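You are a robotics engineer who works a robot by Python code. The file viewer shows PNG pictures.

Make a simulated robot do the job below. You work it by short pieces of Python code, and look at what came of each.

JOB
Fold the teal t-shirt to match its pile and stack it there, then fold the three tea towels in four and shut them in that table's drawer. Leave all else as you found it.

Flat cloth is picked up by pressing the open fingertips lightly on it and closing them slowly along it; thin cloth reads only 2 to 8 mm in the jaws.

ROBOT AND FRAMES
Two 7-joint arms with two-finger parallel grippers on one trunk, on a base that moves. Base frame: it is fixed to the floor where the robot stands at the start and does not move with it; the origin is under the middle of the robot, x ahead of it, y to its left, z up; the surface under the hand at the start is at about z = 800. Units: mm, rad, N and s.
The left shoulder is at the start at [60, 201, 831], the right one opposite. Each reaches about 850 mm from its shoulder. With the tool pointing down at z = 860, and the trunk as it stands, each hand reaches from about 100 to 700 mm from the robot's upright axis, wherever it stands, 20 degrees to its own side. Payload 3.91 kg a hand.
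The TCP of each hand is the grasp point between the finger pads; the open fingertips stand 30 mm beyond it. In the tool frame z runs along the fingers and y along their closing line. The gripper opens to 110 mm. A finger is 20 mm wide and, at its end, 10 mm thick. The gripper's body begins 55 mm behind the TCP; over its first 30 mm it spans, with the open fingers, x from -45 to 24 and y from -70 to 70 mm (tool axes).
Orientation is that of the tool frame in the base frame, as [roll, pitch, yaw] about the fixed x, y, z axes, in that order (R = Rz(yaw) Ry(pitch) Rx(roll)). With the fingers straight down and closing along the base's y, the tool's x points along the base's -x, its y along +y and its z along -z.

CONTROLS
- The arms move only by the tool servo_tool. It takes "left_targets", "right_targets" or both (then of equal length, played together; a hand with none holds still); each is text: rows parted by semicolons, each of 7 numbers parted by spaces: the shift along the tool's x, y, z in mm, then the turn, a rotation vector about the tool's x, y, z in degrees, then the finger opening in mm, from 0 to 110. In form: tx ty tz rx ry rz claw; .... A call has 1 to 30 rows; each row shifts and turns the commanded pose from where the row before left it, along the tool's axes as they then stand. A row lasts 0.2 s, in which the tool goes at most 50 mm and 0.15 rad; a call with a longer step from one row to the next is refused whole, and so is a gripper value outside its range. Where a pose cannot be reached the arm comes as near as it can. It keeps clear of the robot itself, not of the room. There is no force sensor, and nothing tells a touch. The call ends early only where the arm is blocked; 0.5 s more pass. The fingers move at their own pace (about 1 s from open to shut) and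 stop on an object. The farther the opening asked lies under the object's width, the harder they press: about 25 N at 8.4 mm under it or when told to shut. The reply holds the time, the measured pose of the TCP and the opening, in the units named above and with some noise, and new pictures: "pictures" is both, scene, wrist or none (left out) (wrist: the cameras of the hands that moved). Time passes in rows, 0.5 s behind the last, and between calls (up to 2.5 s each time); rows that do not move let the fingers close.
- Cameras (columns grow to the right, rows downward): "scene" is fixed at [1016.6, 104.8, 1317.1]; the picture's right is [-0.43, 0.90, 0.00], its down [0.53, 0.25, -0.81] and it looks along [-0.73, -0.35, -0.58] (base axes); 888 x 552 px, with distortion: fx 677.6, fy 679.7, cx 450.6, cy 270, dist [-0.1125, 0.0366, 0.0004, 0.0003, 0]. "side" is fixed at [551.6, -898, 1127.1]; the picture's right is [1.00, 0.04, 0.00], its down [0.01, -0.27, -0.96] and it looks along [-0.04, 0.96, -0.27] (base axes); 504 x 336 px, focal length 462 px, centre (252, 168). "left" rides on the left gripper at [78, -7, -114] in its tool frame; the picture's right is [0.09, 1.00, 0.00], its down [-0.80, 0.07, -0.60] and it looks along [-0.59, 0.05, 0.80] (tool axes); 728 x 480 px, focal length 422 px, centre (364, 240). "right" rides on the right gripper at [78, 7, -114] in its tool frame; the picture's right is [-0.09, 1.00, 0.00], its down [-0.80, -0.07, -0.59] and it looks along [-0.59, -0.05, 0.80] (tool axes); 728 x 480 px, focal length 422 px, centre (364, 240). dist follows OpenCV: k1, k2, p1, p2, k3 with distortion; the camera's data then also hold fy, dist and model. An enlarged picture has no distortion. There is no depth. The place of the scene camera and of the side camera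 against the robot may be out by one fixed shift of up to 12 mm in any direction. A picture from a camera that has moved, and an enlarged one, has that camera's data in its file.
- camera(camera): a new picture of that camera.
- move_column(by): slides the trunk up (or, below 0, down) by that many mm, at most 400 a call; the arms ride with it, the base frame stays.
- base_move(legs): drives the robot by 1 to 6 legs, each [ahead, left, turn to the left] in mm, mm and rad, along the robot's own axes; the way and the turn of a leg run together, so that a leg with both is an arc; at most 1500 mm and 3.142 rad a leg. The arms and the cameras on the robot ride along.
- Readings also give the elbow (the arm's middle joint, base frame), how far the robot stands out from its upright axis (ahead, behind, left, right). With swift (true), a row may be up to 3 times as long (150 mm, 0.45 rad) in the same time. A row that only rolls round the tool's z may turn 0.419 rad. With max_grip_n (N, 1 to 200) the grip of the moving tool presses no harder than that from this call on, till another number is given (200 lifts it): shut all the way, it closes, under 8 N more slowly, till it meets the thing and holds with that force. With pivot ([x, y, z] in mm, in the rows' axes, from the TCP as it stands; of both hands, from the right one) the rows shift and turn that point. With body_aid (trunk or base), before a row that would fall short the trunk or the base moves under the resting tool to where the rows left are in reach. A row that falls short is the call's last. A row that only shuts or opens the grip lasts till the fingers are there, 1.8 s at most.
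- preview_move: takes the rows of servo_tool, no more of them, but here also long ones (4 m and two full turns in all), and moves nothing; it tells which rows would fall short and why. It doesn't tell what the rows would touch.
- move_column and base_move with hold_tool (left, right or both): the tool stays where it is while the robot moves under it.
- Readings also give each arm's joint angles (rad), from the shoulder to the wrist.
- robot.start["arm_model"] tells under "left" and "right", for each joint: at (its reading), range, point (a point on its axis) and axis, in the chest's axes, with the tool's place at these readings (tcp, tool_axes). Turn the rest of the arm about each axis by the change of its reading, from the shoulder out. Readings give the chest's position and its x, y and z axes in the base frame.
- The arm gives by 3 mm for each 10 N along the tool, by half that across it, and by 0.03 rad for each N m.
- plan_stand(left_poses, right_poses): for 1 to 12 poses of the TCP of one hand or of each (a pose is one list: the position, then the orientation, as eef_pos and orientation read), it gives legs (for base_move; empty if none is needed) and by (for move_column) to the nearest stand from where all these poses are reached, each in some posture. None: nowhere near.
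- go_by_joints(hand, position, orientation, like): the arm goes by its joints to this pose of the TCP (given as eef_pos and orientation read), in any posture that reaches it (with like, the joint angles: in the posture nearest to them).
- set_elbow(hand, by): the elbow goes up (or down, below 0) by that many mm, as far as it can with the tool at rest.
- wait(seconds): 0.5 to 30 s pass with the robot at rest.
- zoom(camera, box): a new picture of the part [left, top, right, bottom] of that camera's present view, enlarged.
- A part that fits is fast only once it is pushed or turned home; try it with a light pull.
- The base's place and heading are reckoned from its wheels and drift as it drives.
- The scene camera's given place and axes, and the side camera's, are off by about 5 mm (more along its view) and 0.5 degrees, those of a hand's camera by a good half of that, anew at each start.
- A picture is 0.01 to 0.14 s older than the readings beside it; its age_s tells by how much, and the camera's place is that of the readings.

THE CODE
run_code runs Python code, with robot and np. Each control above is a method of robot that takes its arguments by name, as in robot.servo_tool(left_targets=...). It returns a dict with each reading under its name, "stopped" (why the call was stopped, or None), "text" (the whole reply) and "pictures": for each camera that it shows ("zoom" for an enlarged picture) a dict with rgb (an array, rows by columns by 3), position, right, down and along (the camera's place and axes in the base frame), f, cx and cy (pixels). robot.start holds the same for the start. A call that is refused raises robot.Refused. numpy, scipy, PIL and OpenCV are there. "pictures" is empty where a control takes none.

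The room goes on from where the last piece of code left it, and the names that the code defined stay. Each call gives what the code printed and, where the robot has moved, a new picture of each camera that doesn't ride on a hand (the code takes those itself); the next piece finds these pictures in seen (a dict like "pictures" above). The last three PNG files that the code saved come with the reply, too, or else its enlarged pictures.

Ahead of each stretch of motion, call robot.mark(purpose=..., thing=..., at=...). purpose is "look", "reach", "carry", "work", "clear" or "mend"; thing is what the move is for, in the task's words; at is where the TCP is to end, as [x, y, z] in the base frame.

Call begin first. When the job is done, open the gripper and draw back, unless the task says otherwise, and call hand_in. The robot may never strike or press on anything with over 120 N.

Request:
begin()

```text
The code runs in /workdir/runs/start0.
time: 0.0
left_eef_pos: [307.9, 30.9, 1034.3]
left_orientation: [3.141, -0.002, -3.141]
left_opening: 109.7
left_joint angles: [-0.789, 0.23, 0.122, 1.356, -0.248, 1.831, 0.88]
left_elbow: [111.9, 263.1, 1158.1]
right_eef_pos: [356.5, -311.7, 1030.0]
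right_orientation: [-3.141, -0.001, -3.141]
right_opening: 110.2
right_joint angles: [-0.072, -0.014, 0.045, 1.325, -0.361, 1.854, 0.019]
right_elbow: [58.4, -314.6, 1148.8]
trunk travel left (down, up): [-275.0, 315.0]
robot x, y, heading: [0.3, 3.9, -0.002]
stands out: [401.0, 287.0, 341.0, 383.0]
chest position: [1.8, -0.4, 831.1]
chest axes: [[1.0, 0.0, -0.0011], [0.0, 1.0, 0.0006], [0.0011, -0.0006, 1.0]]
at 0 s; pictures: scene, side
```

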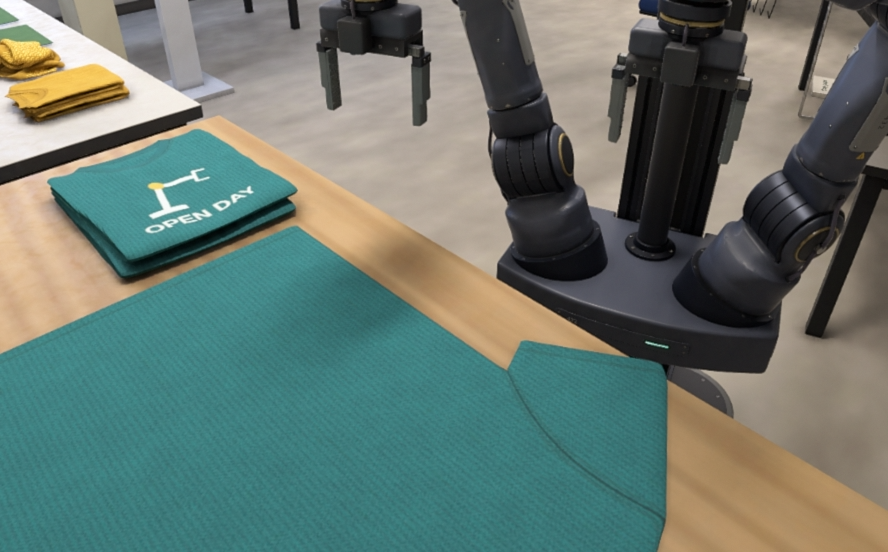

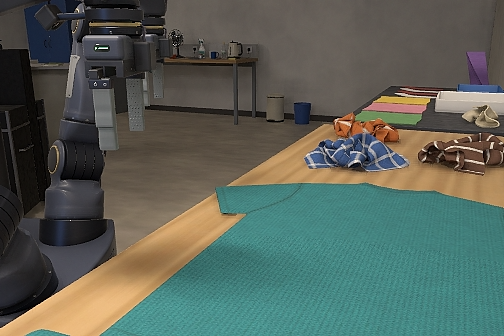

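```python
import numpy as np, cv2, json
from PIL import Image
print(robot.start.keys())
print(robot.start['text'] if 'text' in robot.start else '')
print(json.dumps(robot.start['arm_model'],default=str)[:3000])
P={}
for c in ['left','right','scene','side']:
    r=robot.camera(camera=c)
    p=r['pictures'][c]; P[c]=p
    print(c,{k:v for k,v in p.items() if k!='rgb'})
Image.fromarray(P['left']['rgb']).save('l.png')
Image.fromarray(P['right']['rgb']).save('r.png')
```

```text
dict_keys(['stopped', 'text', 'time', 'left_eef_pos', 'left_orientation', 'left_opening', 'left_joint angles', 'left_elbow', 'right_eef_pos', 'right_orientation', 'right_opening', 'right_joint angles', 'right_elbow', 'trunk travel left (down, up)', 'robot x, y, heading', 'stands out', 'chest position', 'chest axes', 'pictures', 'arm_model'])
time: 0.0
left_eef_pos: [307.9, 30.9, 1034.3]
left_orientation: [3.141, -0.002, -3.141]
left_opening: 109.7
left_joint angles: [-0.789, 0.23, 0.122, 1.356, -0.248, 1.831, 0.88]
left_elbow: [111.9, 263.1, 1158.1]
right_eef_pos: [356.5, -311.7, 1030.0]
right_orientation: [-3.141, -0.001, -3.141]
right_opening: 110.2
right_joint angles: [-0.072, -0.014, 0.045, 1.325, -0.361, 1.854, 0.019]
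right_elbow: [58.4, -314.6, 1148.8]
trunk travel left (down, up): [-275.0, 315.0]
robot x, y, heading: [0.3, 3.9, -0.002]
stands out: [401.0, 287.0, 341.0, 383.0]
chest position: [1.8, -0.4, 831.1]
chest axes: [[1.0, 0.0, -0.0011], [0.0, 1.0, 0.0006], [0.0011, -0.0006, 1.0]]
{"left": {"at": [-0.78819, 0.22969, 0.12252, 1.3563, -0.24801, 1.83137, 0.88017], "range": [[-2.25147, 2.25147], [-1.46608, 2.05949], [-2.56563, 2.56563], [0.03491, 2.6529], [-2.86234, 2.86234], [-2.00713, 2.00713], [-3.00197, 3.00197]], "point": [[59.3, 146.6, -151.0], [59.1, 201.9, 0.2], [75.3, 220.4, 98.5], [113.0, 263.7, 328.1], [174.4, 189.3, 353.9], [305.0, 31.3, 408.8], [305.0, 31.3, 338.8]], "axis": [[-0.001, 0.3434, 0.9392], [0.7093, 0.6623, -0.2414], [-0.1595, -0.1829, -0.9701], [0.7879, 0.5685, -0.2367], [-0.6152, 0.7447, -0.2587], [0.7709, 0.6369, 0.0005], [-0.0011, 0.0005, 1.0]], "slides": [false, false, false, false, false, false, false], "tcp": [305.2, 31.2, 203.8], "tool_axes": [[-1.0, 0.0, -0.0011], [0.0, 1.0, -0.0005], [0.0011, -0.0005, -1.0]]}, "right": {"at": [-0.07103, -0.01326, 0.0459, 1.32488, -0.36163, 1.85389, 0.01885], "range": [[-2.25147, 2.25147], [-1.46608, 2.05949], [-2.56563, 2.56563], [0.03491, 2.6529], [-2.86234, 2.86234], [-2.00713, 2.00713], [-3.00197, 3.00197]], "point": [[59.3, -145.8, -150.8], [59.1, -200.9, 0.4], [57.7, -235.8, 95.6], [54.3, -317.0, 317.8], [150.1, -315.1, 345.8], [353.7, -311.2, 405.3], [353.8, -311.3, 335.3]], "axis": [[0.001, 0.3424, -0.9396], [-0.0713, 0.9372, 0.3414], [-0.0143, -0.3432, 0.9392], [-0.117, 0.9334, 0.3394], [0.9597, 0.0183, 0.2804], [-0.019, 0.9998, -0.0003], [0.0011, -0.0003, -1.0]], "slides": [false, false, false, false, false, false, false], "tcp": [354.0, -311.3, 200.3], "tool_axes": [[-1.0, -0.0001, -0.0011], [-0.0001, 1.0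, -0.0003], [0.0011, -0.0003, -1.0]]}}
left {'position': array([ 229.4,   25.5, 1148.2]), 'right': array([-8.92e-02,  9.96e-01, -6.00e-04]), 'down': array([0.8024, 0.0722, 0.5924]), 'along': array([ 0.59  ,  0.0524, -0.8057]), 'f': 421.5, 'cx': 364.0, 'cy': 240.0, 'age_s': 0.039}
right {'position': array([ 277. , -307. , 1141.4]), 'right': array([8.91e-02, 9.96e-01, 3.00e-04]), 'down': array([ 0.8017, -0.072 ,  0.5933]), 'along': array([ 0.591 , -0.0526, -0.8049]), 'f': 421.5, 'cx': 364.0, 'cy': 240.0, 'age_s': 0.034}
scene {'position': array([1016.6,  104.8, 1317.1]), 'right': array([-0.4315,  0.9021,  0.    ]), 'down': array([ 0.5262,  0.2517, -0.8123]), 'along': array([-0.7328, -0.3505, -0.5833]), 'f': 677.6, 'cx': 450.6, 'cy': 270.0, 'fy': 679.7, 'dist': array([-0.1125,  0.0366,  0.0004,  0.0003,  0.    ]), 'model': 'radial', 'age_s': 0.106}
side {'position': array([ 551.6, -898. , 1127.1]), 'right': array([0.9992, 0.04  , 0.    ]), 'down': array([ 0.0109, -0.2725, -0.9621]), 'along': array([-0.0385,  0.9613, -0.2727]), 'f': 461.6, 'cx': 252.0, 'cy': 168.0, 'age_s': 0.092}
at 0 s; pictures: l.png, r.png
```

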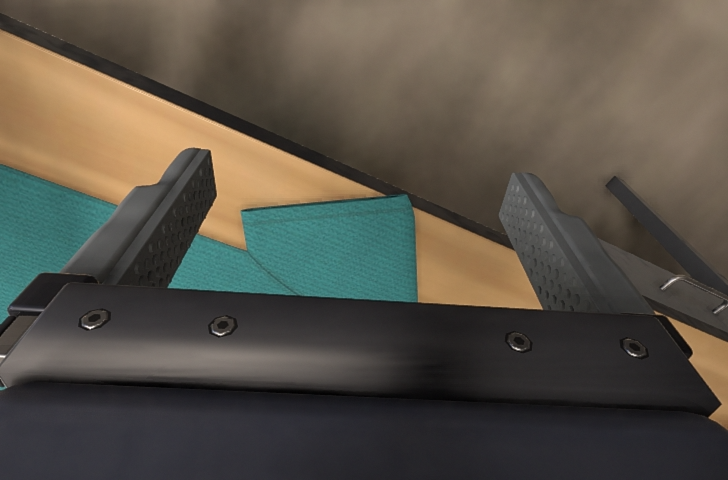

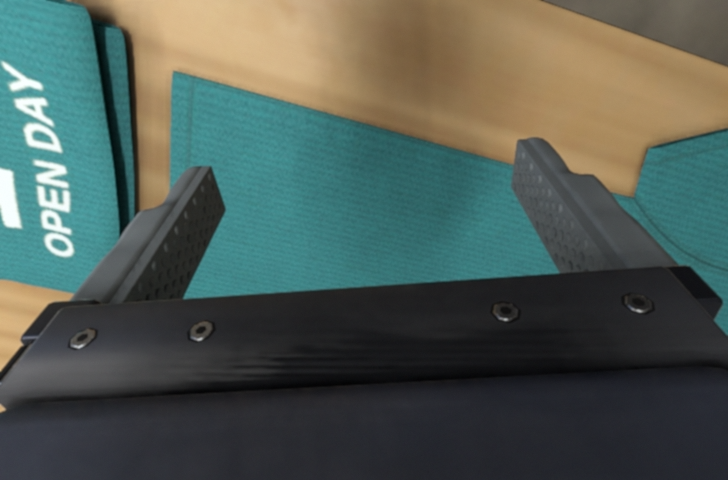

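```python
from scipy.spatial.transform import Rotation as Rot
def Kd(p):
    K=np.array([[p['f'],0,p['cx']],[0,p.get('fy',p['f']),p['cy']],[0,0,1.]])
    d=np.array(p.get('dist',np.zeros(5)),float)
    return K,d
def Rc(p): return np.array([p['right'],p['down'],p['along']],float)
def proj(p,X):
    X=np.asarray(X,float).reshape(-1,3)
    c=(X-np.array(p['position']))@Rc(p).T
    K,d=Kd(p)
    z=np.where(c[:,2]>1,c[:,2],np.nan)
    x=c[:,0]/z;y=c[:,1]/z;r2=x*x+y*y
    f=1+d[0]*r2+d[1]*r2**2+d[4]*r2**3
    xd=x*f+2*d[2]*x*y+d[3]*(r2+2*x*x);yd=y*f+d[2]*(r2+2*y*y)+2*d[3]*x*y
    return np.stack([K[0,0]*xd+K[0,2],K[1,1]*yd+K[1,2]],1)
def ray(p,uv):
    K,d=Kd(p)
    n=cv2.undistortPoints(np.array(uv,float).reshape(-1,1,2),K,d).reshape(-1,2)
    v=np.c_[n,np.ones(len(n))]@Rc(p)
    return v/np.linalg.norm(v,axis=1,keepdims=True)
def bp(p,uv,z=800):
    v=ray(p,uv);o=np.array(p['position'],float)
    t=(z-o[2])/v[:,2]
    return np.round(o+v*t[:,None],1)
def tri(obs):
    A=np.zeros((3,3));b=np.zeros(3)
    for p,uv in obs:
        v=ray(p,uv)[0];M=np.eye(3)-np.outer(v,v);A+=M;b+=M@np.array(p['position'])
    X=np.linalg.solve(A,b)
    return np.round(X,1),[np.round(proj(p,X)[0]-uv,1) for p,uv in obs]
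def ortho(p,xr,yr,z=800,s=1.0,grid=100):
    # up = +x, left=+y
    xs=np.arange(xr[1],xr[0],-1/s);ys=np.arange(yr[1],yr[0],-1/s)
    Y,X=np.meshgrid(ys,xs)
    uv=proj(p,np.stack([X.ravel(),Y.ravel(),np.full(X.size,z)],1))
    uv=np.nan_to_num(uv,nan=-10).astype(np.float32)
    im=cv2.remap(np.ascontiguousarray(p['rgb']),uv[:,0].reshape(X.shape),uv[:,1].reshape(X.shape),cv2.INTER_CUBIC)
    if grid:
        ov=im.copy()
        for x in np.arange(np.ceil(xr[0]/grid)*grid,xr[1],grid):
            r=int((xr[1]-x)*s);cv2.line(ov,(0,r),(im.shape[1],r),(255,255,255),1)
        for y in np.arange(np.ceil(yr[0]/grid)*grid,yr[1],grid):
            c=int((yr[1]-y)*s);cv2.line(ov,(c,0),(c,im.shape[0]),(255,255,255),1)
        im=cv2.addWeighted(ov,0.3,im,0.7,0)
        for x in np.arange(np.ceil(xr[0]/grid)*grid,xr[1],grid):
            r=int((xr[1]-x)*s);cv2.putText(im,str(int(x)),(2,r-2),0,0.4,(255,255,0),1)
        for y in np.arange(np.ceil(yr[0]/grid)*grid,yr[1],grid):
            c=int((yr[1]-y)*s);cv2.putText(im,str(int(y)),(c+2,12),0,0.4,(255,255,0),1)
    return im
def save(im,n): Image.fromarray(im).save(n)
save(ortho(P['scene'],(100,1000),(-900,400),800,0.9),'o1.png')
save(ortho(P['side'],(100,1200),(-500,1200),800,0.7),'o2.png')
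z=robot.zoom(camera='side',box=[280,80,504,230])['pictures']['zoom']
save(z['rgb'],'z.png')
print(tri([(P['scene'],(521,341)),(P['left'],(243,210)),(P['right'],(648,148)),(P['side'],(222,213))]))
print(tri([(P['scene'],(297,226)),(P['right'],(173,71))]))
print(tri([(P['scene'],(665,364)),(P['left'],(408,195)),(P['side'],(216,188))]))
print(tri([(P['scene'],(508,371)),(P['left'],(247,250)),(P['right'],(634,197))]))
```

```text
(array([457.3, -72.6, 799.9]), [array([0.7, 0.1]), array([-0.1, -1.4]), array([0.9, 6.4]), array([-1.9,  1.3])])
(array([ 353.3, -465. ,  791.2]), [array([-0.9, -0.4]), array([ 1.6, -1. ])])
(array([428.8,  85.3, 801. ]), [array([-0.6,  1.4]), array([0.2, 1.4]), array([-1. , -0.2])])
(array([505.8, -70.8, 797.7]), [array([-0.7, -1.1]), array([ 1.8, -3.1]), array([-0.4,  3.4])])
at 0 s; pictures: o1.png, o2.png, z.png
```

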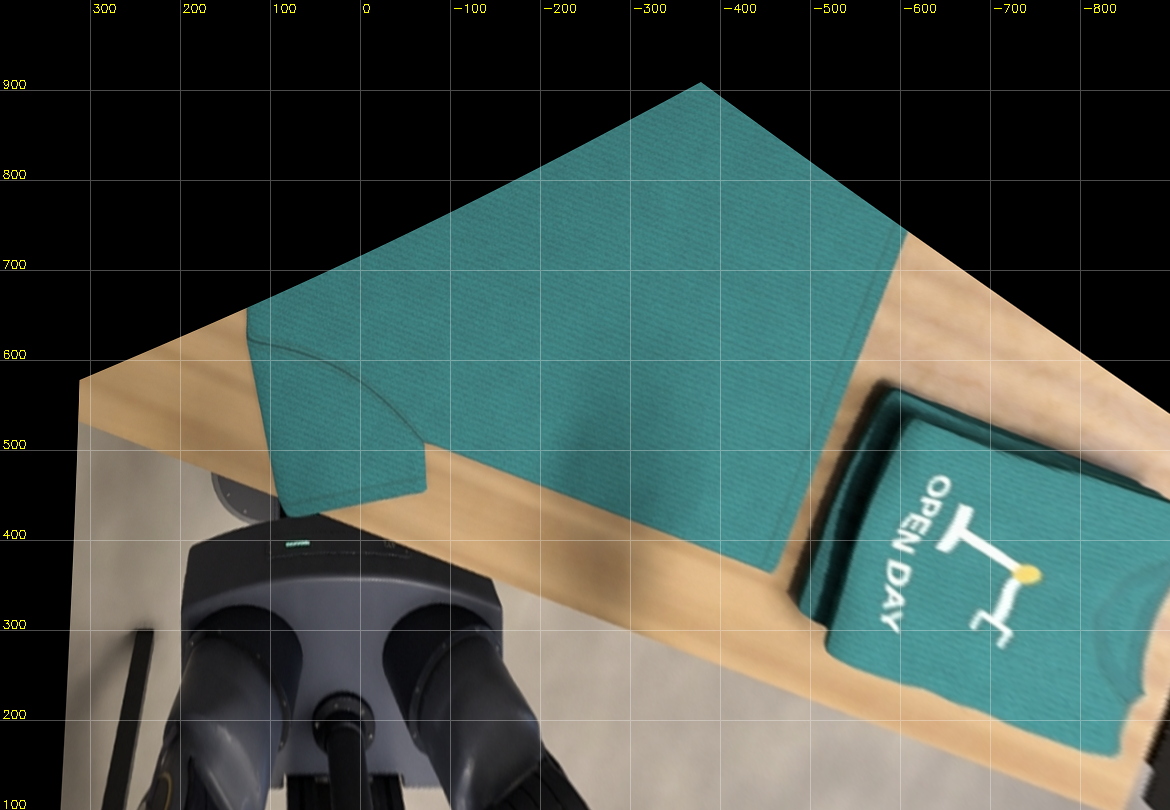

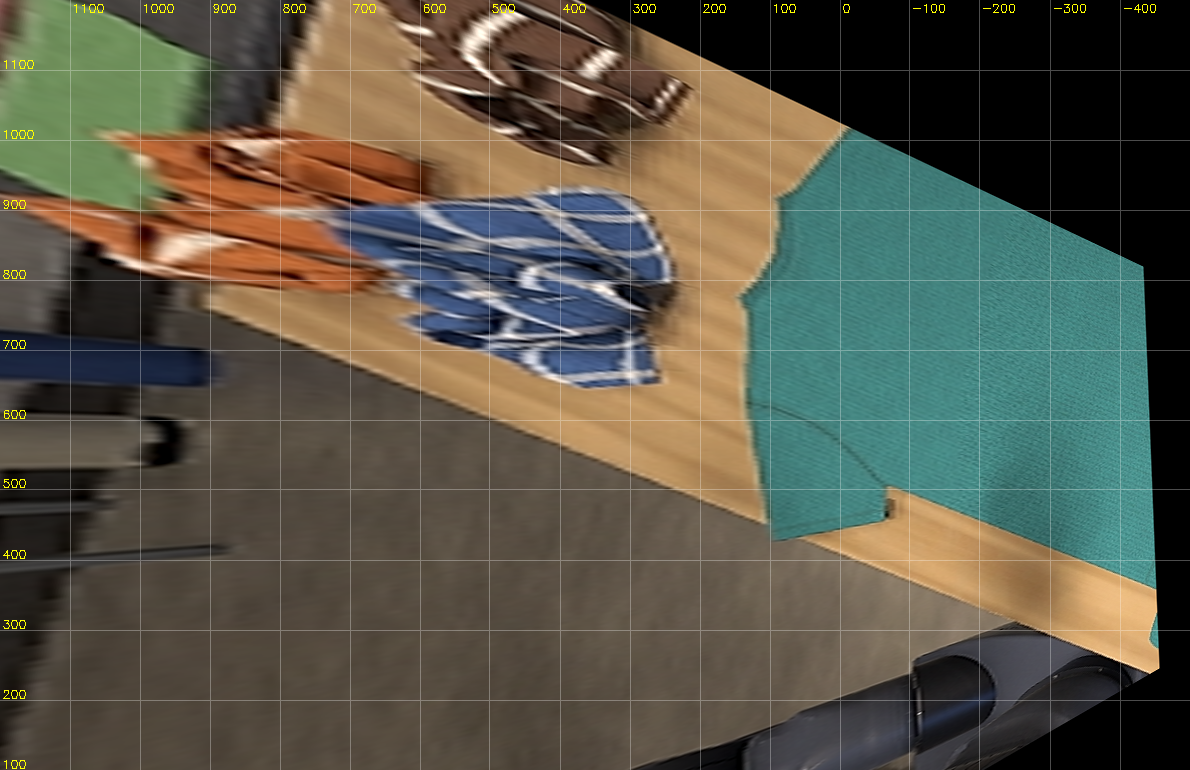

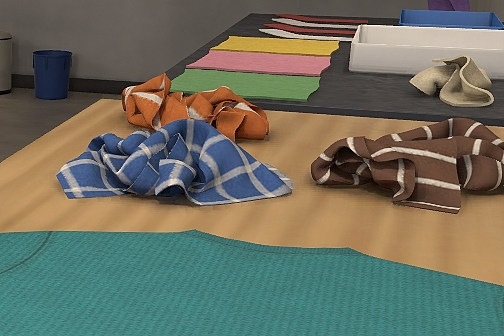

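```python
z1=robot.zoom(camera='scene',box=[30,110,320,295])['pictures']['zoom'];save(z1['rgb'],'z1.png')
z2=robot.zoom(camera='right',box=[0,0,240,320])['pictures']['zoom'];save(z2['rgb'],'z2.png')
z3=robot.zoom(camera='scene',box=[30,160,190,290])['pictures']['zoom'];save(z3['rgb'],'z3.png')
print(z1['rgb'].shape,z2['rgb'].shape,z3['rgb'].shape)
print({k:v for k,v in z1.items() if k!='rgb'})
```

```text
(549, 888, 3) (480, 728, 3) (549, 888, 3)
{'position': array([1016.6,  104.8, 1317.1]), 'right': array([-0.4315,  0.9021,  0.    ]), 'down': array([ 0.5262,  0.2517, -0.8123]), 'along': array([-0.7328, -0.3505, -0.5833]), 'f': 1925.9, 'cx': 1257.5, 'cy': 475.8, 'age_s': 0.106}
at 0 s; pictures: z1.png, z2.png, z3.png
```

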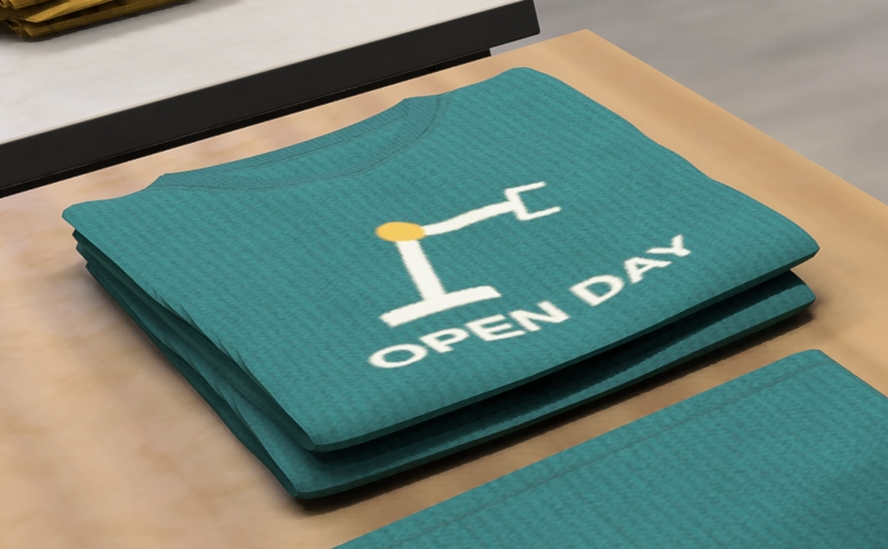

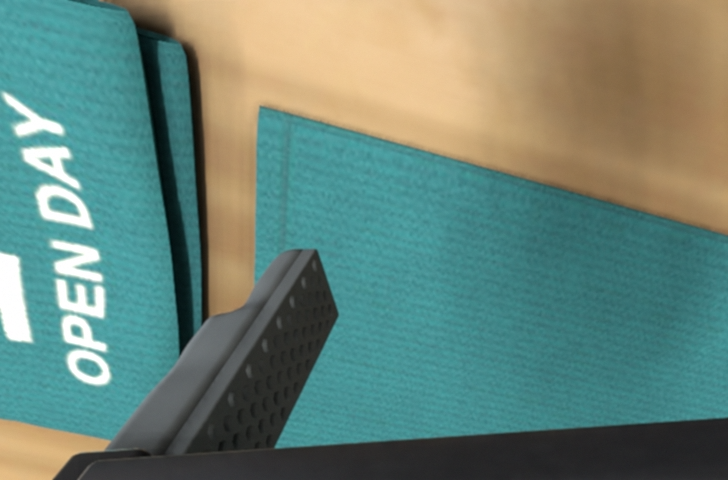

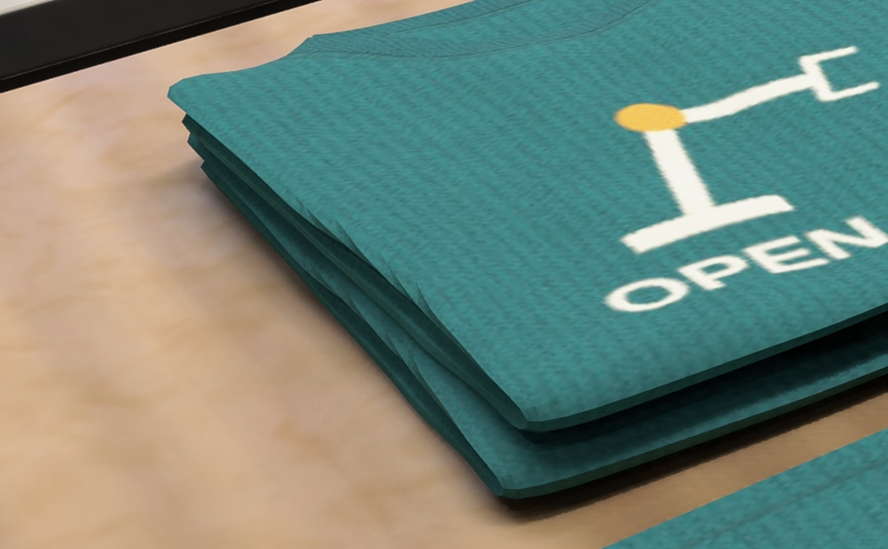

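```python
print('O',tri([(z1,(396,356)),(z2,(90,366))]))
print('Y',tri([(z1,(683,255)),(z2,(64,130))]))
print('top corner',tri([(z1,(818,247)),(z2,(136,15))]))
print('low corner',tri([(z1,(814,297)),(z2,(183,43))]))
print('hem',tri([(z1,(819,350)),(z2,(260,106))]))
th=np.radians(20.4)
U=np.array([np.sin(th),np.cos(th),0]);V=np.array([np.cos(th),-np.sin(th),0])
def uv(X):
    X=np.asarray(X,float).reshape(-1,3);return np.round(np.c_[X@U,X@V,X[:,2]],1)
for zz in (830,840,850):
    print(zz,uv(bp(z1,[(818,247),(315,446),(63,211),(525,68),(163,174),(406,98)],zz)))
print(uv(bp(z1,[(814,297),(298,497)],810)))
print('table corner',uv(bp(z1,[(587,29),(0,197),(887,197)],797)))
print('table edge',uv(bp(P['scene'],[(220,116),(400,226),(600,340),(800,465),(887,522)],797)))
print('shirt',uv(bp(P['scene'],[(297,226),(0,354),(508,371),(521,341),(665,364),(664,523)],799)))
print('shirt side',uv(bp(P['side'],[(216,188),(222,213),(245,213),(300,184),(367,183),(437,191),(503,207),(100,335)],799)))
```

```text
O (array([ 486.9, -609.2,  825.3]), [array([-3.4, -3. ]), array([ 3.2, -2. ])])
Y (array([ 348.2, -549. ,  824.6]), [array([-2.3, -1.7]), array([ 2.8, -1.5])])
top corner (array([ 304.2, -494.7,  819.5]), [array([-0.3, -0.2]), array([ 0.4, -0.2])])
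low corner (array([ 319.8, -489.6,  798.5]), [array([-0.6, -0.3]), array([ 0.6, -0.3])])
hem (array([ 353.1, -464.6,  791.4]), [array([-2.6, -1.2]), array([ 2.3, -1.5])])
830 [[-340.3  467.2  830. ]
 [-341.6  729.3  830. ]
 [-655.4  736.   830. ]
 [-657.3  469.8  830. ]
 [-663.4  681.7  830. ]
 [-666.   541.3  830. ]]
840 [[-324.1  476.4  840. ]
 [-325.4  733.1  840. ]
 [-632.6  739.7  840. ]
 [-634.5  478.9  840. ]
 [-640.5  686.5  840. ]
 [-643.   549.1  840. ]]
850 [[-307.7  485.7  850. ]
 [-309.1  737.   850. ]
 [-609.9  743.4  850. ]
 [-611.7  488.   850. ]
 [-617.6  691.3  850. ]
 [-620.   556.7  850. ]]
[[-329.1  480.2  810. ]
 [-340.   743.3  810. ]]
table corner [[-763.5  378.3  797. ]
 [-774.2  744.3  797. ]
 [-416.7  374.5  797. ]]
table edge [[-759.3  378.7  797. ]
 [-197.3  389.8  797. ]
 [ 151.6  384.8  797. ]
 [ 397.5  393.9  797. ]
 [ 483.7  399.9  797. ]]
shirt [[-299.5  499.1  799. ]
 [-311.2  908.8  799. ]
 [ 112.5  500.5  799. ]
 [  90.   453.5  799. ]
 [ 227.8  367.5  799. ]
 [ 337.   543.9  799. ]]
shirt side [[ 234.2  372.3  799. ]
 [ 100.8  453.2  799. ]
 [ 118.   494.4  799. ]
 [ 335.8  538.8  799. ]
 [ 403.5  681.2  799. ]
 [ 404.2  833.9  799. ]
 [ 348.   959.3  799. ]
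 [-295.6  493.4  799. ]]
at 0 s; pictures: none, as the robot has not moved
```

```python
z4=robot.zoom(camera='left',box=[540,160,728,380])['pictures']['zoom'];save(z4['rgb'],'z1.png')
z5=robot.zoom(camera='left',box=[0,0,300,200])['pictures']['zoom'];save(z5['rgb'],'z2.png')
z6=robot.zoom(camera='scene',box=[460,150,888,480])['pictures']['zoom'];save(z6['rgb'],'z3.png')
```

```text
at 0 s; pictures: z1.png, z2.png, z3.png
```

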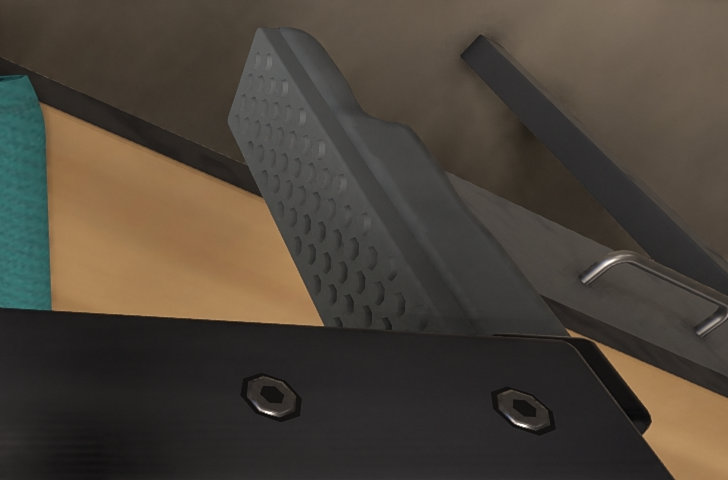

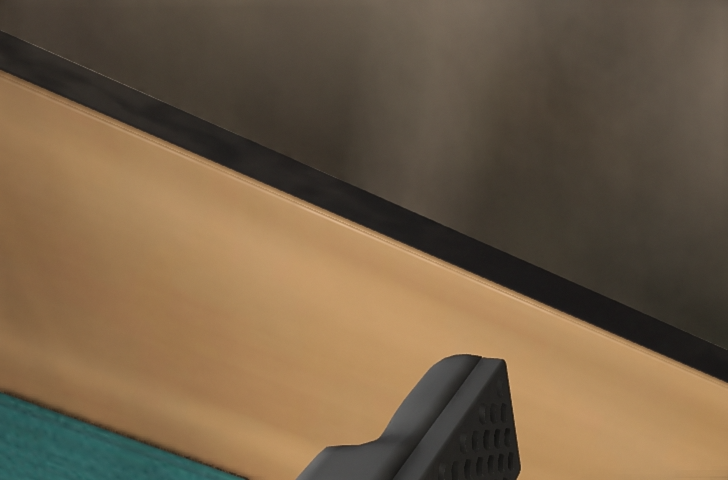

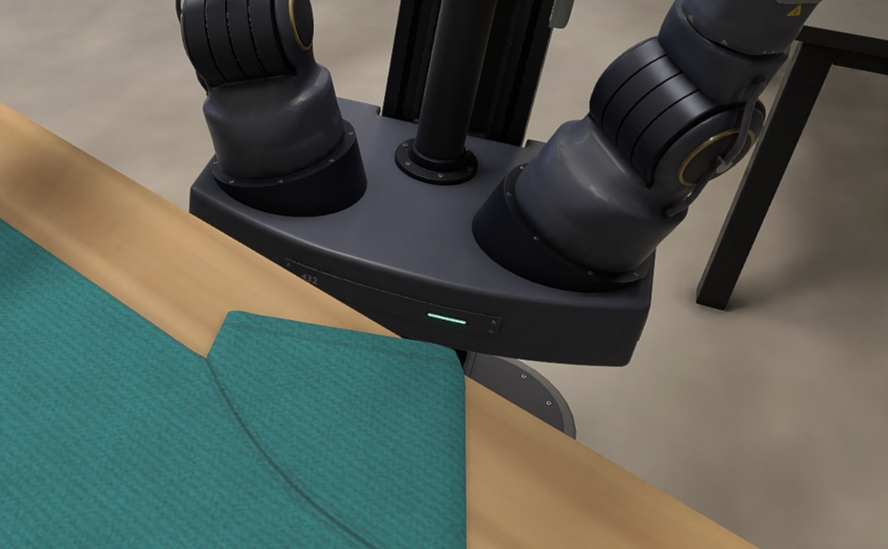

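```python
def bpv(p,pts,v0):
    d=ray(p,pts);o=np.array(p['position'],float)
    t=(v0-o@V)/(d@V);return uv(o+d*t[:,None])
print('edge L',uv(bp(z4,[(0,80),(260,196),(570,332),(727,398)],798)),uv(bp(z5,[(0,70),(727,381)],798)))
print('edge R',uv(bp(P['right'],[(543,0),(727,72)],798)))
print('handle',bpv(z4,[(586,280),(700,332)],383),bpv(z4,[(620,256)],350))
print('front bottom',bpv(z4,[(450,175),(727,308)],383),'top thick',bpv(z4,[(560,302),(0,58)],383),bpv(z5,[(0,31)],383))
print('leg',uv(bp(z4,[(482,34),(462,55)],0)))
print('Lcam',uv(bp(P['left'],[(243,210),(408,195),(247,250),(0,166)],799)))
print('Rcam',uv(bp(P['right'],[(173,71),(648,148),(634,197)],799)))
# chest front
for zz in (660,680,700): print(zz,bp(z6,[(192,185),(650,305),(400,275)],zz))
help(robot.plan_stand) if False else None
def W(u,v,z): return u*U+v*V+np.array([0,0,z])
r=robot.preview_move(left_targets='0 0 0 0 0 0 110');print(r)
```

```text
edge L [[218.6 379.5 798. ]
 [361.6 382.5 798. ]
 [570.3 385.6 798. ]
 [694.8 385.8 798. ]] [[-118.2  378.8  798. ]
 [ 125.6  380.2  798. ]]
edge R [[-57.3 372.1 798. ]
 [106.6 378.4 798. ]]
handle [[632.6 383.  730.6]
 [731.7 383.  733.1]] [[600.6 350.  757.8]]
front bottom [[563.  383.  662.4]
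 [817.1 383.  674.1]] top thick [[578.  383.  774. ]
 [222.3 383.  769.7]] [[-140.5  383.   762.2]]
leg [[1051.1  419.9    0. ]
 [1050.4  456.9    0. ]]
Lcam [[  91.9  456.1  799. ]
 [ 229.1  371.7  799. ]
 [ 109.4  502.4  799. ]
 [-121.   505.4  799. ]]
Rcam [[-311.2  491.5  799. ]
 [  87.5  449.2  799. ]
 [ 106.8  494.9  799. ]]
660 [[ 132.7 -228.2  660. ]
 [ 129.6  225.8  660. ]
 [ 186.1    7.8  660. ]]
680 [[ 159.6 -218.   680. ]
 [ 156.6  222.2  680. ]
 [ 211.3   10.7  680. ]]
700 [[ 186.5 -207.9  700. ]
 [ 183.6  218.5  700. ]
 [ 236.6   13.7  700. ]]
{'stopped': None, 'text': 'every row is in reach', 'every row is in reach': '', 'pictures': {}}
at 0 s; pictures: scene, side
```

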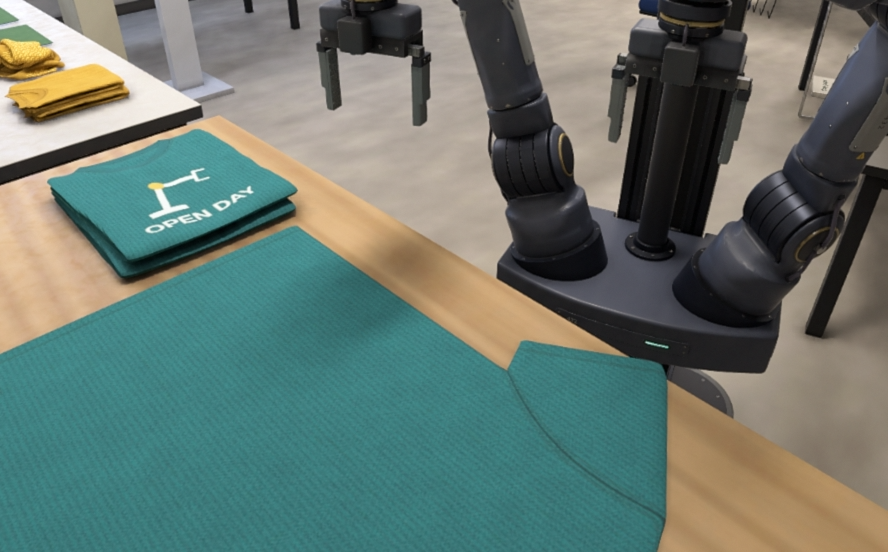

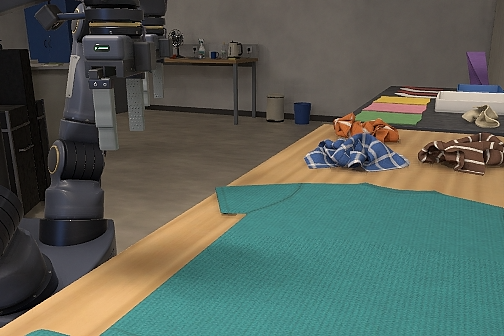

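```python
def Rof(o): return Rot.from_euler('xyz',o).as_matrix()
S=robot.start
def tips(r,h):
    R=Rof(r[h+'_orientation']);p=np.array(r[h+'_eef_pos']);o=r[h+'_opening']/2
    return np.array([p+R@np.array([sx*10,sy*(o+t),30]) for sy in(-1,1) for sx in(-1,1) for t in (0,10)])
def draw(p,X,col=(255,0,0),im=None,rad=2):
    im=np.ascontiguousarray(p['rgb']).copy() if im is None else im
    for q in proj(p,X):
        if np.isfinite(q).all() and abs(q).max()<5000: cv2.circle(im,(int(round(q[0])),int(round(q[1]))),rad,col,-1)
    return im
def zoom(c,box): return robot.zoom(camera=c,box=[int(b) for b in box])['pictures']['zoom']
za=zoom('scene',[300,40,460,140]);zb=zoom('scene',[595,70,765,175]);zc=zoom('side',[70,70,190,150])
T=np.r_[tips(S,'left'),tips(S,'right')]
save(draw(za,T),'z1.png');save(draw(zb,T),'z2.png');save(draw(zc,T),'z3.png')
```

```text
at 0 s; pictures: z1.png, z2.png, z3.png
```

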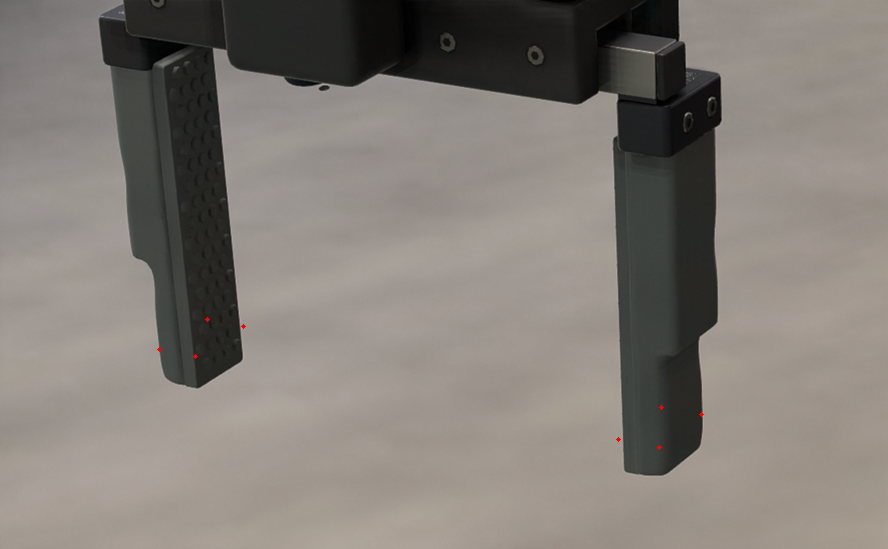

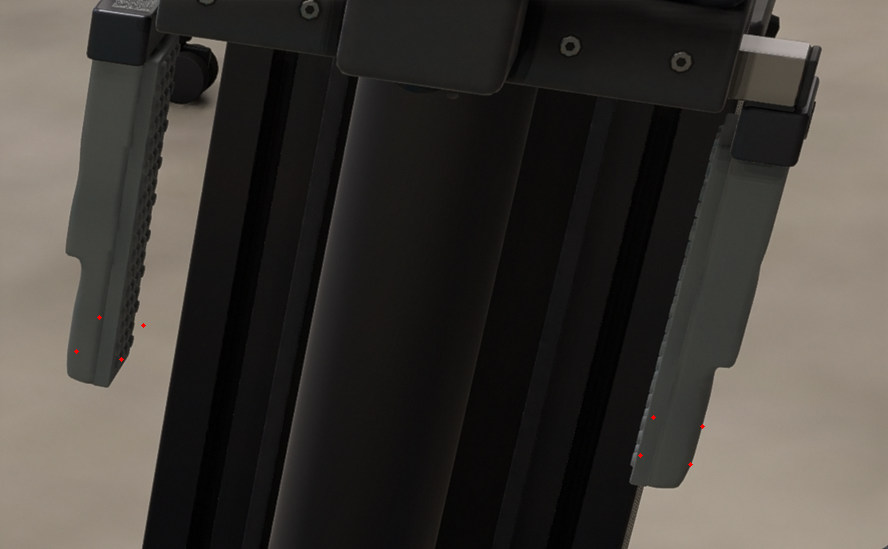

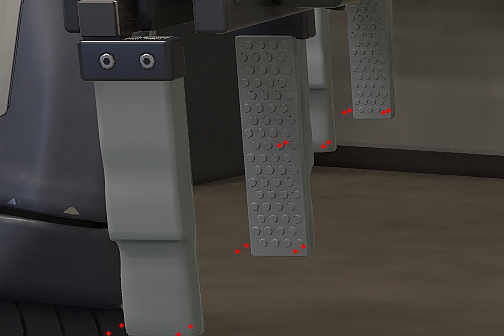

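```python
zl=zoom('left',[170,120,540,300]);zr=zoom('right',[150,50,660,260])
S1=robot.camera(camera='left')
print({k:v for k,v in S1.items() if k not in('pictures','text')})
save(draw(zl,tips(S,'left')),'z1.png');save(draw(zr,tips(S,'right')),'z2.png')
zs=zoom('scene',[480,320,700,456]);save(zs['rgb'],'z3.png')
```

```text
{'stopped': None, 'taken': ''}
at 0 s; pictures: z1.png, z2.png, z3.png
```

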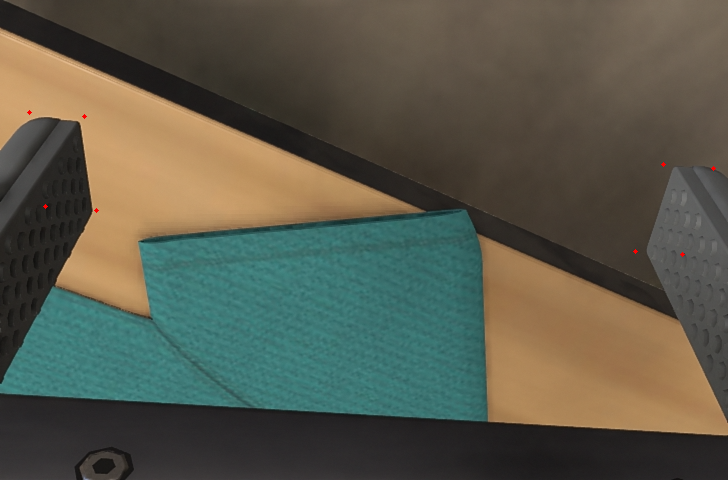

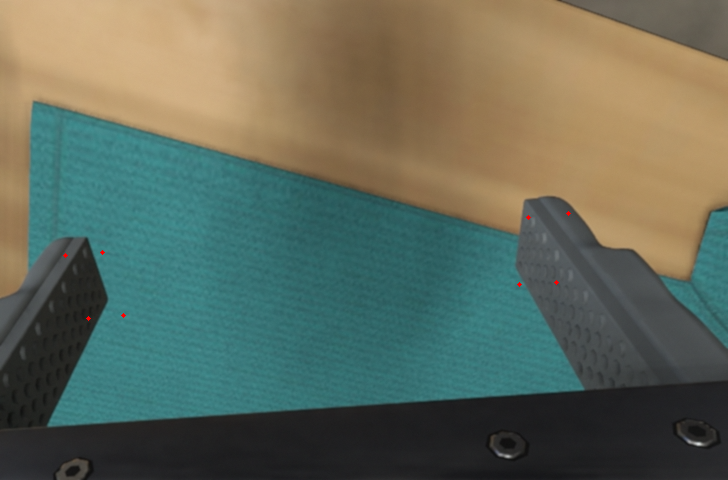

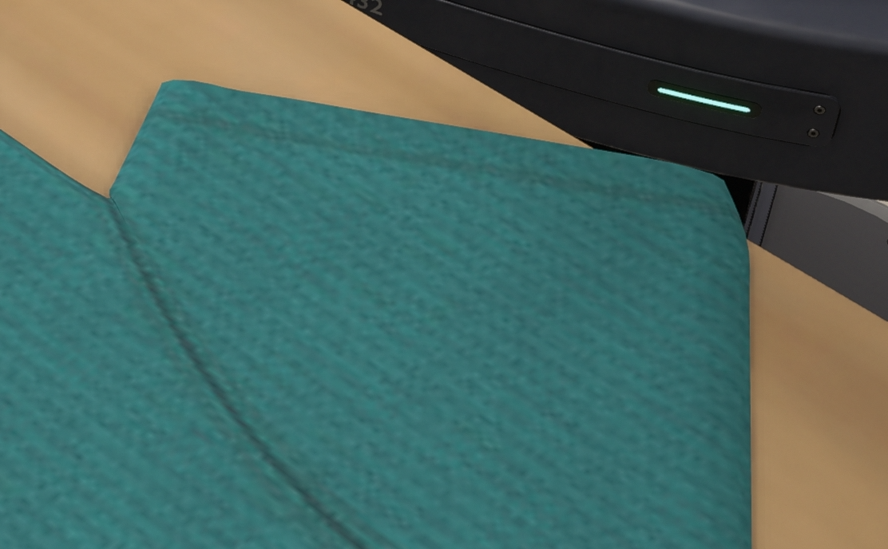

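```python
a=zoom('left',[230,170,350,250]);save(a['rgb'],'z1.png')
b=zoom('side',[200,175,284,231]);save(b['rgb'],'z2.png')
c=zoom('scene',[200,190,348,282]);save(c['rgb'],'z3.png')
```

```text
at 0 s; pictures: z1.png, z2.png, z3.png
```

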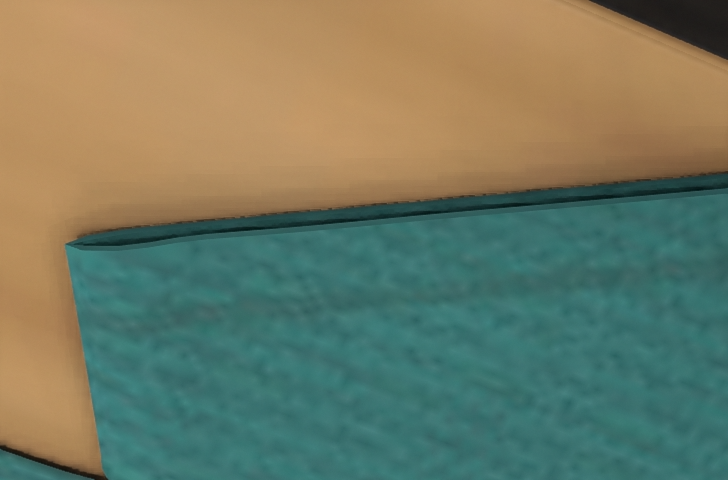

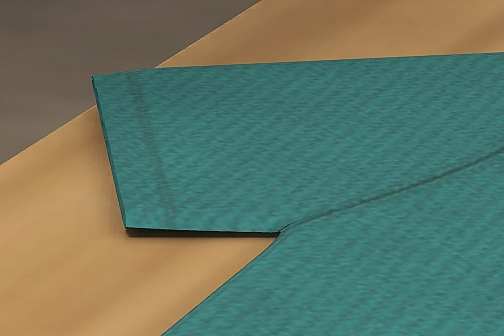

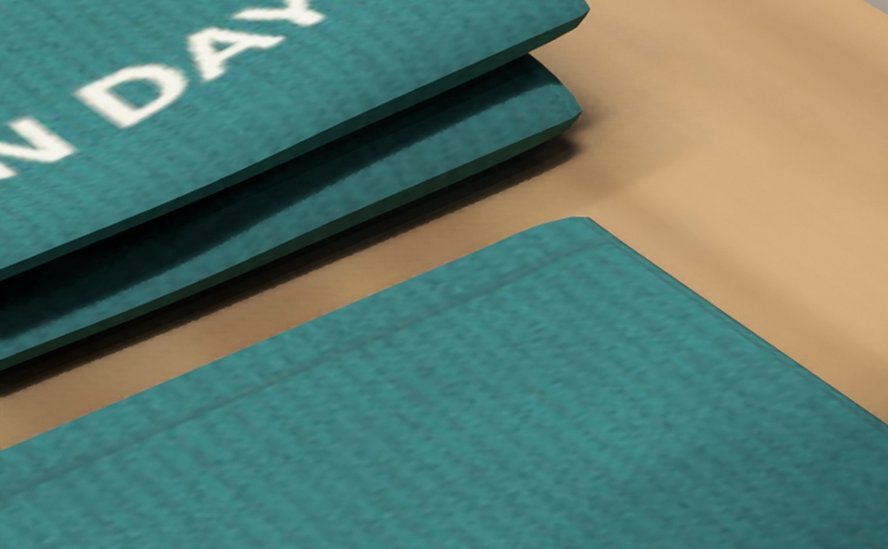

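```python
from scipy.optimize import least_squares
CAL={k:np.zeros(6) for k in('scene','side','left','right')}
def corr(p,name,cal=None):
    # correction expressed in the camera's own axes
    c=(cal or CAL)[name];R=Rc(p)
    Rn=Rot.from_rotvec(c[3:]).as_matrix()@R
    q=dict(p);q['position']=np.array(p['position'])+c[:3]@R;q['right'],q['down'],q['along']=Rn
    return q
def tip(r,h,sx,sy,g):
    R=Rof(r[h+'_orientation']);p=np.array(r[h+'_eef_pos']);o=r[h+'_opening']/2
    return p+R@np.array([sx*9.5,sy*(o+g),30])
fo=[('scene',za,'right',-1,-1,(197,388)),('scene',za,'right',1,-1,(242,358)),('scene',za,'right',-1,1,(625,472)),
    ('scene',zb,'left',-1,-1,(108,387)),('scene',zb,'left',1,-1,(130,355)),('scene',zb,'left',-1,1,(633,486)),
    ('side',zc,'right',1,1,(251,255)),('side',zc,'right',-1,1,(307,256)),('side',zc,'left',1,1,(353,118)),('side',zc,'left',-1,1,(391,118)),
    ('left',zl,'left',1,-1,(79,122)),('left',zl,'left',-1,-1,(92,210)),('left',zl,'left',1,1,(675,167)),('left',zl,'left',-1,1,(647,251)),
    ('right',zr,'right',1,-1,(86,237)),('right',zr,'right',-1,-1,(107,299)),('right',zr,'right',1,1,(526,200)),('right',zr,'right',-1,1,(516,267))]
LM={'S1':[('left',zl,(139,241)),('right',zr,(711,211)),('scene',zs,(162,83)),('side',b,(126,228))],
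    'S2':[('left',zl,(467,209)),('scene',zs,(724,180)),('side',b,(92,77))],
    'A':[('left',zl,(153,318)),('right',zr,(692,280)),('scene',zs,(110,199)),('side',b,(280,233))],
    'H':[('right',zr,(33,101)),('scene',c,(588,217))],
    'O':[('scene',z1,(396,356)),('right',z2,(90,366))],'Y':[('scene',z1,(683,255)),('right',z2,(64,130))],
    'pt':[('scene',z1,(818,247)),('right',z2,(136,15))],'pl':[('scene',z1,(814,297)),('right',z2,(183,43))]}
edge=[('left',z4,(260,196)),('left',z4,(570,332)),('left',z4,(727,398)),('left',z5,(0,70)),('left',z5,(727,381)),('right',zr,(560,0)),('right',zr,(727,60)),
      ('scene',z1,(587,29)),('scene',z1,(887,197)),('scene',zs,(342,0)),('scene',zs,(592,148)),('scene',zs,(887,320)),('side',b,(0,165)),('side',b,(261,0))]
names=list(LM);X0=np.concatenate([tri([(p,u) for _,p,u in LM[n]])[0] for n in names])
cams=list(CAL)
def unpack(x): return {k:x[6*i:6*i+6] for i,k in enumerate(cams)},x[24],x[25:28],x[28:].reshape(-1,3)
def res(x):
    cal,g,(zt,v0,dth),X=unpack(x);r=[]
    for k in cams:
        f=k in('scene','side');r+=list(cal[k][:3]/(8 if f else 3))+list(cal[k][3:]/np.radians(.5 if f else .3))
    def e(n,p,Y,u,s=1.0):
        q=corr(p,n,cal);d=np.linalg.norm(Y-q['position']);return list((proj(q,Y)[0]-u)*d/p['f']/s)
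    for n,p,h,sx,sy,u in fo: r+=e(n,p,tip(S,h,sx,sy,g),u,0.7)
    for i,nm in enumerate(names):
        for n,p,u in LM[nm]: r+=e(n,p,X[i],u,1.2)
    for i in range(4): r.append((X[i,2]-zt-(3.5 if i!=0 else 5))/2)
    Vn=np.array([np.cos(th+dth),-np.sin(th+dth),0])
    for n,p,u in edge:
        q=corr(p,n,cal);d=ray(q,[u])[0];o=q['position'];Y=o+d*(zt-o[2])/d[2];r.append((Y@Vn-v0)/1.5)
    return np.array(r)
x0=np.r_[np.zeros(24),1.5,797,380,0,X0]
sol=least_squares(res,x0,x_scale='jac');cal,g,tb,X=unpack(sol.x)
print('rms',np.sqrt(np.mean(sol.fun**2)),'g',g,'table',tb,np.degrees(th+tb[2]))
for k in cams: print(k,np.round(cal[k][:3],1),np.round(np.degrees(cal[k][3:]),2))
CAL.update({k:v.copy() for k,v in cal.items()})
th=th+tb[2];U=np.array([np.sin(th),np.cos(th),0]);V=np.array([np.cos(th),-np.sin(th),0])
for n,x in zip(names,X): print(n,uv(x))
```

```text
rms 0.46193652364068843 g 1.1611783530274267 table [7.99355448e+02 3.77544345e+02 1.35863552e-02] 21.17844081360437
scene [-4.4 -4.9 -6.4] [-0.06 -0.3  -0.09]
side [-2.4  0.7 -3.4] [-0.13  0.08 -0.25]
left [-0.8 -0.4  1.3] [-0.06  0.04 -0.2 ]
right [2.4 3.4 1.4] [ 0.3  -0.01  0.09]
S1 [[ 95.  451.3 804.1]]
S2 [[230.7 366.6 803.2]]
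A [[115.8 496.  802.2]]
H [[-299.4  498.8  802.7]]
O [[-385.8  674.2  834.6]]
Y [[-378.2  524.5  835.2]]
pt [[-343.3  464.7  830.8]]
pl [[-333.5  477.2  809.9]]
at 0 s; pictures: none, as the robot has not moved
```

```python
def cam(c): return corr(robot.camera(camera=c)['pictures'][c],c)
def zoomc(c,box): return corr(zoom(c,box),c)
def orthoT(p,ur,vr,z=802,s=1.0,grid=100):
    vs=np.arange(vr[1],vr[0],-1/s);us=np.arange(ur[1],ur[0],-1/s)
    Ug,Vg=np.meshgrid(us,vs)
    X=Ug.ravel()[:,None]*U+Vg.ravel()[:,None]*V+np.array([0,0,z])
    q=np.nan_to_num(proj(p,X),nan=-10).clip(-1e4,1e4).astype(np.float32)
    if 'dist' in p:
        cc=(X-p['position'])@Rc(p).T;bad=(np.hypot(cc[:,0],cc[:,1])>1.0*cc[:,2]);q[bad]=-10
    im=cv2.remap(np.ascontiguousarray(p['rgb']),q[:,0].reshape(Ug.shape),q[:,1].reshape(Ug.shape),cv2.INTER_CUBIC)
    return gridT(im,ur,vr,s,grid) if grid else im
def gridT(im,ur,vr,s,grid):
    ov=im.copy()
    vv=np.arange(np.ceil(vr[0]/grid)*grid,vr[1],grid);uu=np.arange(np.ceil(ur[0]/grid)*grid,ur[1],grid)
    for x in vv: r=int((vr[1]-x)*s);cv2.line(ov,(0,r),(im.shape[1],r),(255,255,255),1)
    for y in uu: c=int((ur[1]-y)*s);cv2.line(ov,(c,0),(c,im.shape[0]),(255,255,255),1)
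    im=cv2.addWeighted(ov,0.25,im,0.75,0)
    for x in vv: cv2.putText(im,str(int(x)),(2,int((vr[1]-x)*s)-2),0,0.4,(255,255,0),1)
    for y in uu: cv2.putText(im,str(int(y)),(int((ur[1]-y)*s)+2,12),0,0.4,(255,255,0),1)
    return im
def B(p,pts,z=802): return uv(bp(p,pts,z))
q=corr(z1,'scene')
print('pile top',B(q,[(818,247),(315,446),(63,211),(525,68),(163,174),(406,98),(290,150)],832))
print('pile low',B(q,[(814,297),(298,497)],810), B(q,[(86,264)],805),B(q,[(587,29)],800))
sc=cam('scene');sd=cam('side')
print('scene',B(sc,[(297,226),(0,354),(150,289),(400,298),(664,523)]))
zn=zoomc('side',[280,160,504,230]);save(zn['rgb'],'z1.png')
save(orthoT(sc,(-750,450),(300,1000),s=0.9),'o1.png')
save(orthoT(sd,(-350,1150),(300,1300),s=0.75),'o2.png')
```

```text
pile top [[-342.9  466.   832. ]
 [-341.3  731.5  832. ]
 [-658.2  741.1  832. ]
 [-663.6  471.3  832. ]
 [-667.   686.1  832. ]
 [-671.4  543.9  832. ]
 [-648.5  622.4  832. ]]
pile low [[-334.2  477.5  810. ]
 [-342.1  745.   810. ]] [[-645.2  742.3  805. ]] [[-768.9  380.8  800. ]]
scene [[-299.3  498.9  802. ]
 [-306.4  912.8  802. ]
 [-302.8  724.6  802. ]
 [ -64.5  498.9  802. ]
 [ 344.   538.7  802. ]]
at 0 s; pictures: z1.png, o1.png, o2.png
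```

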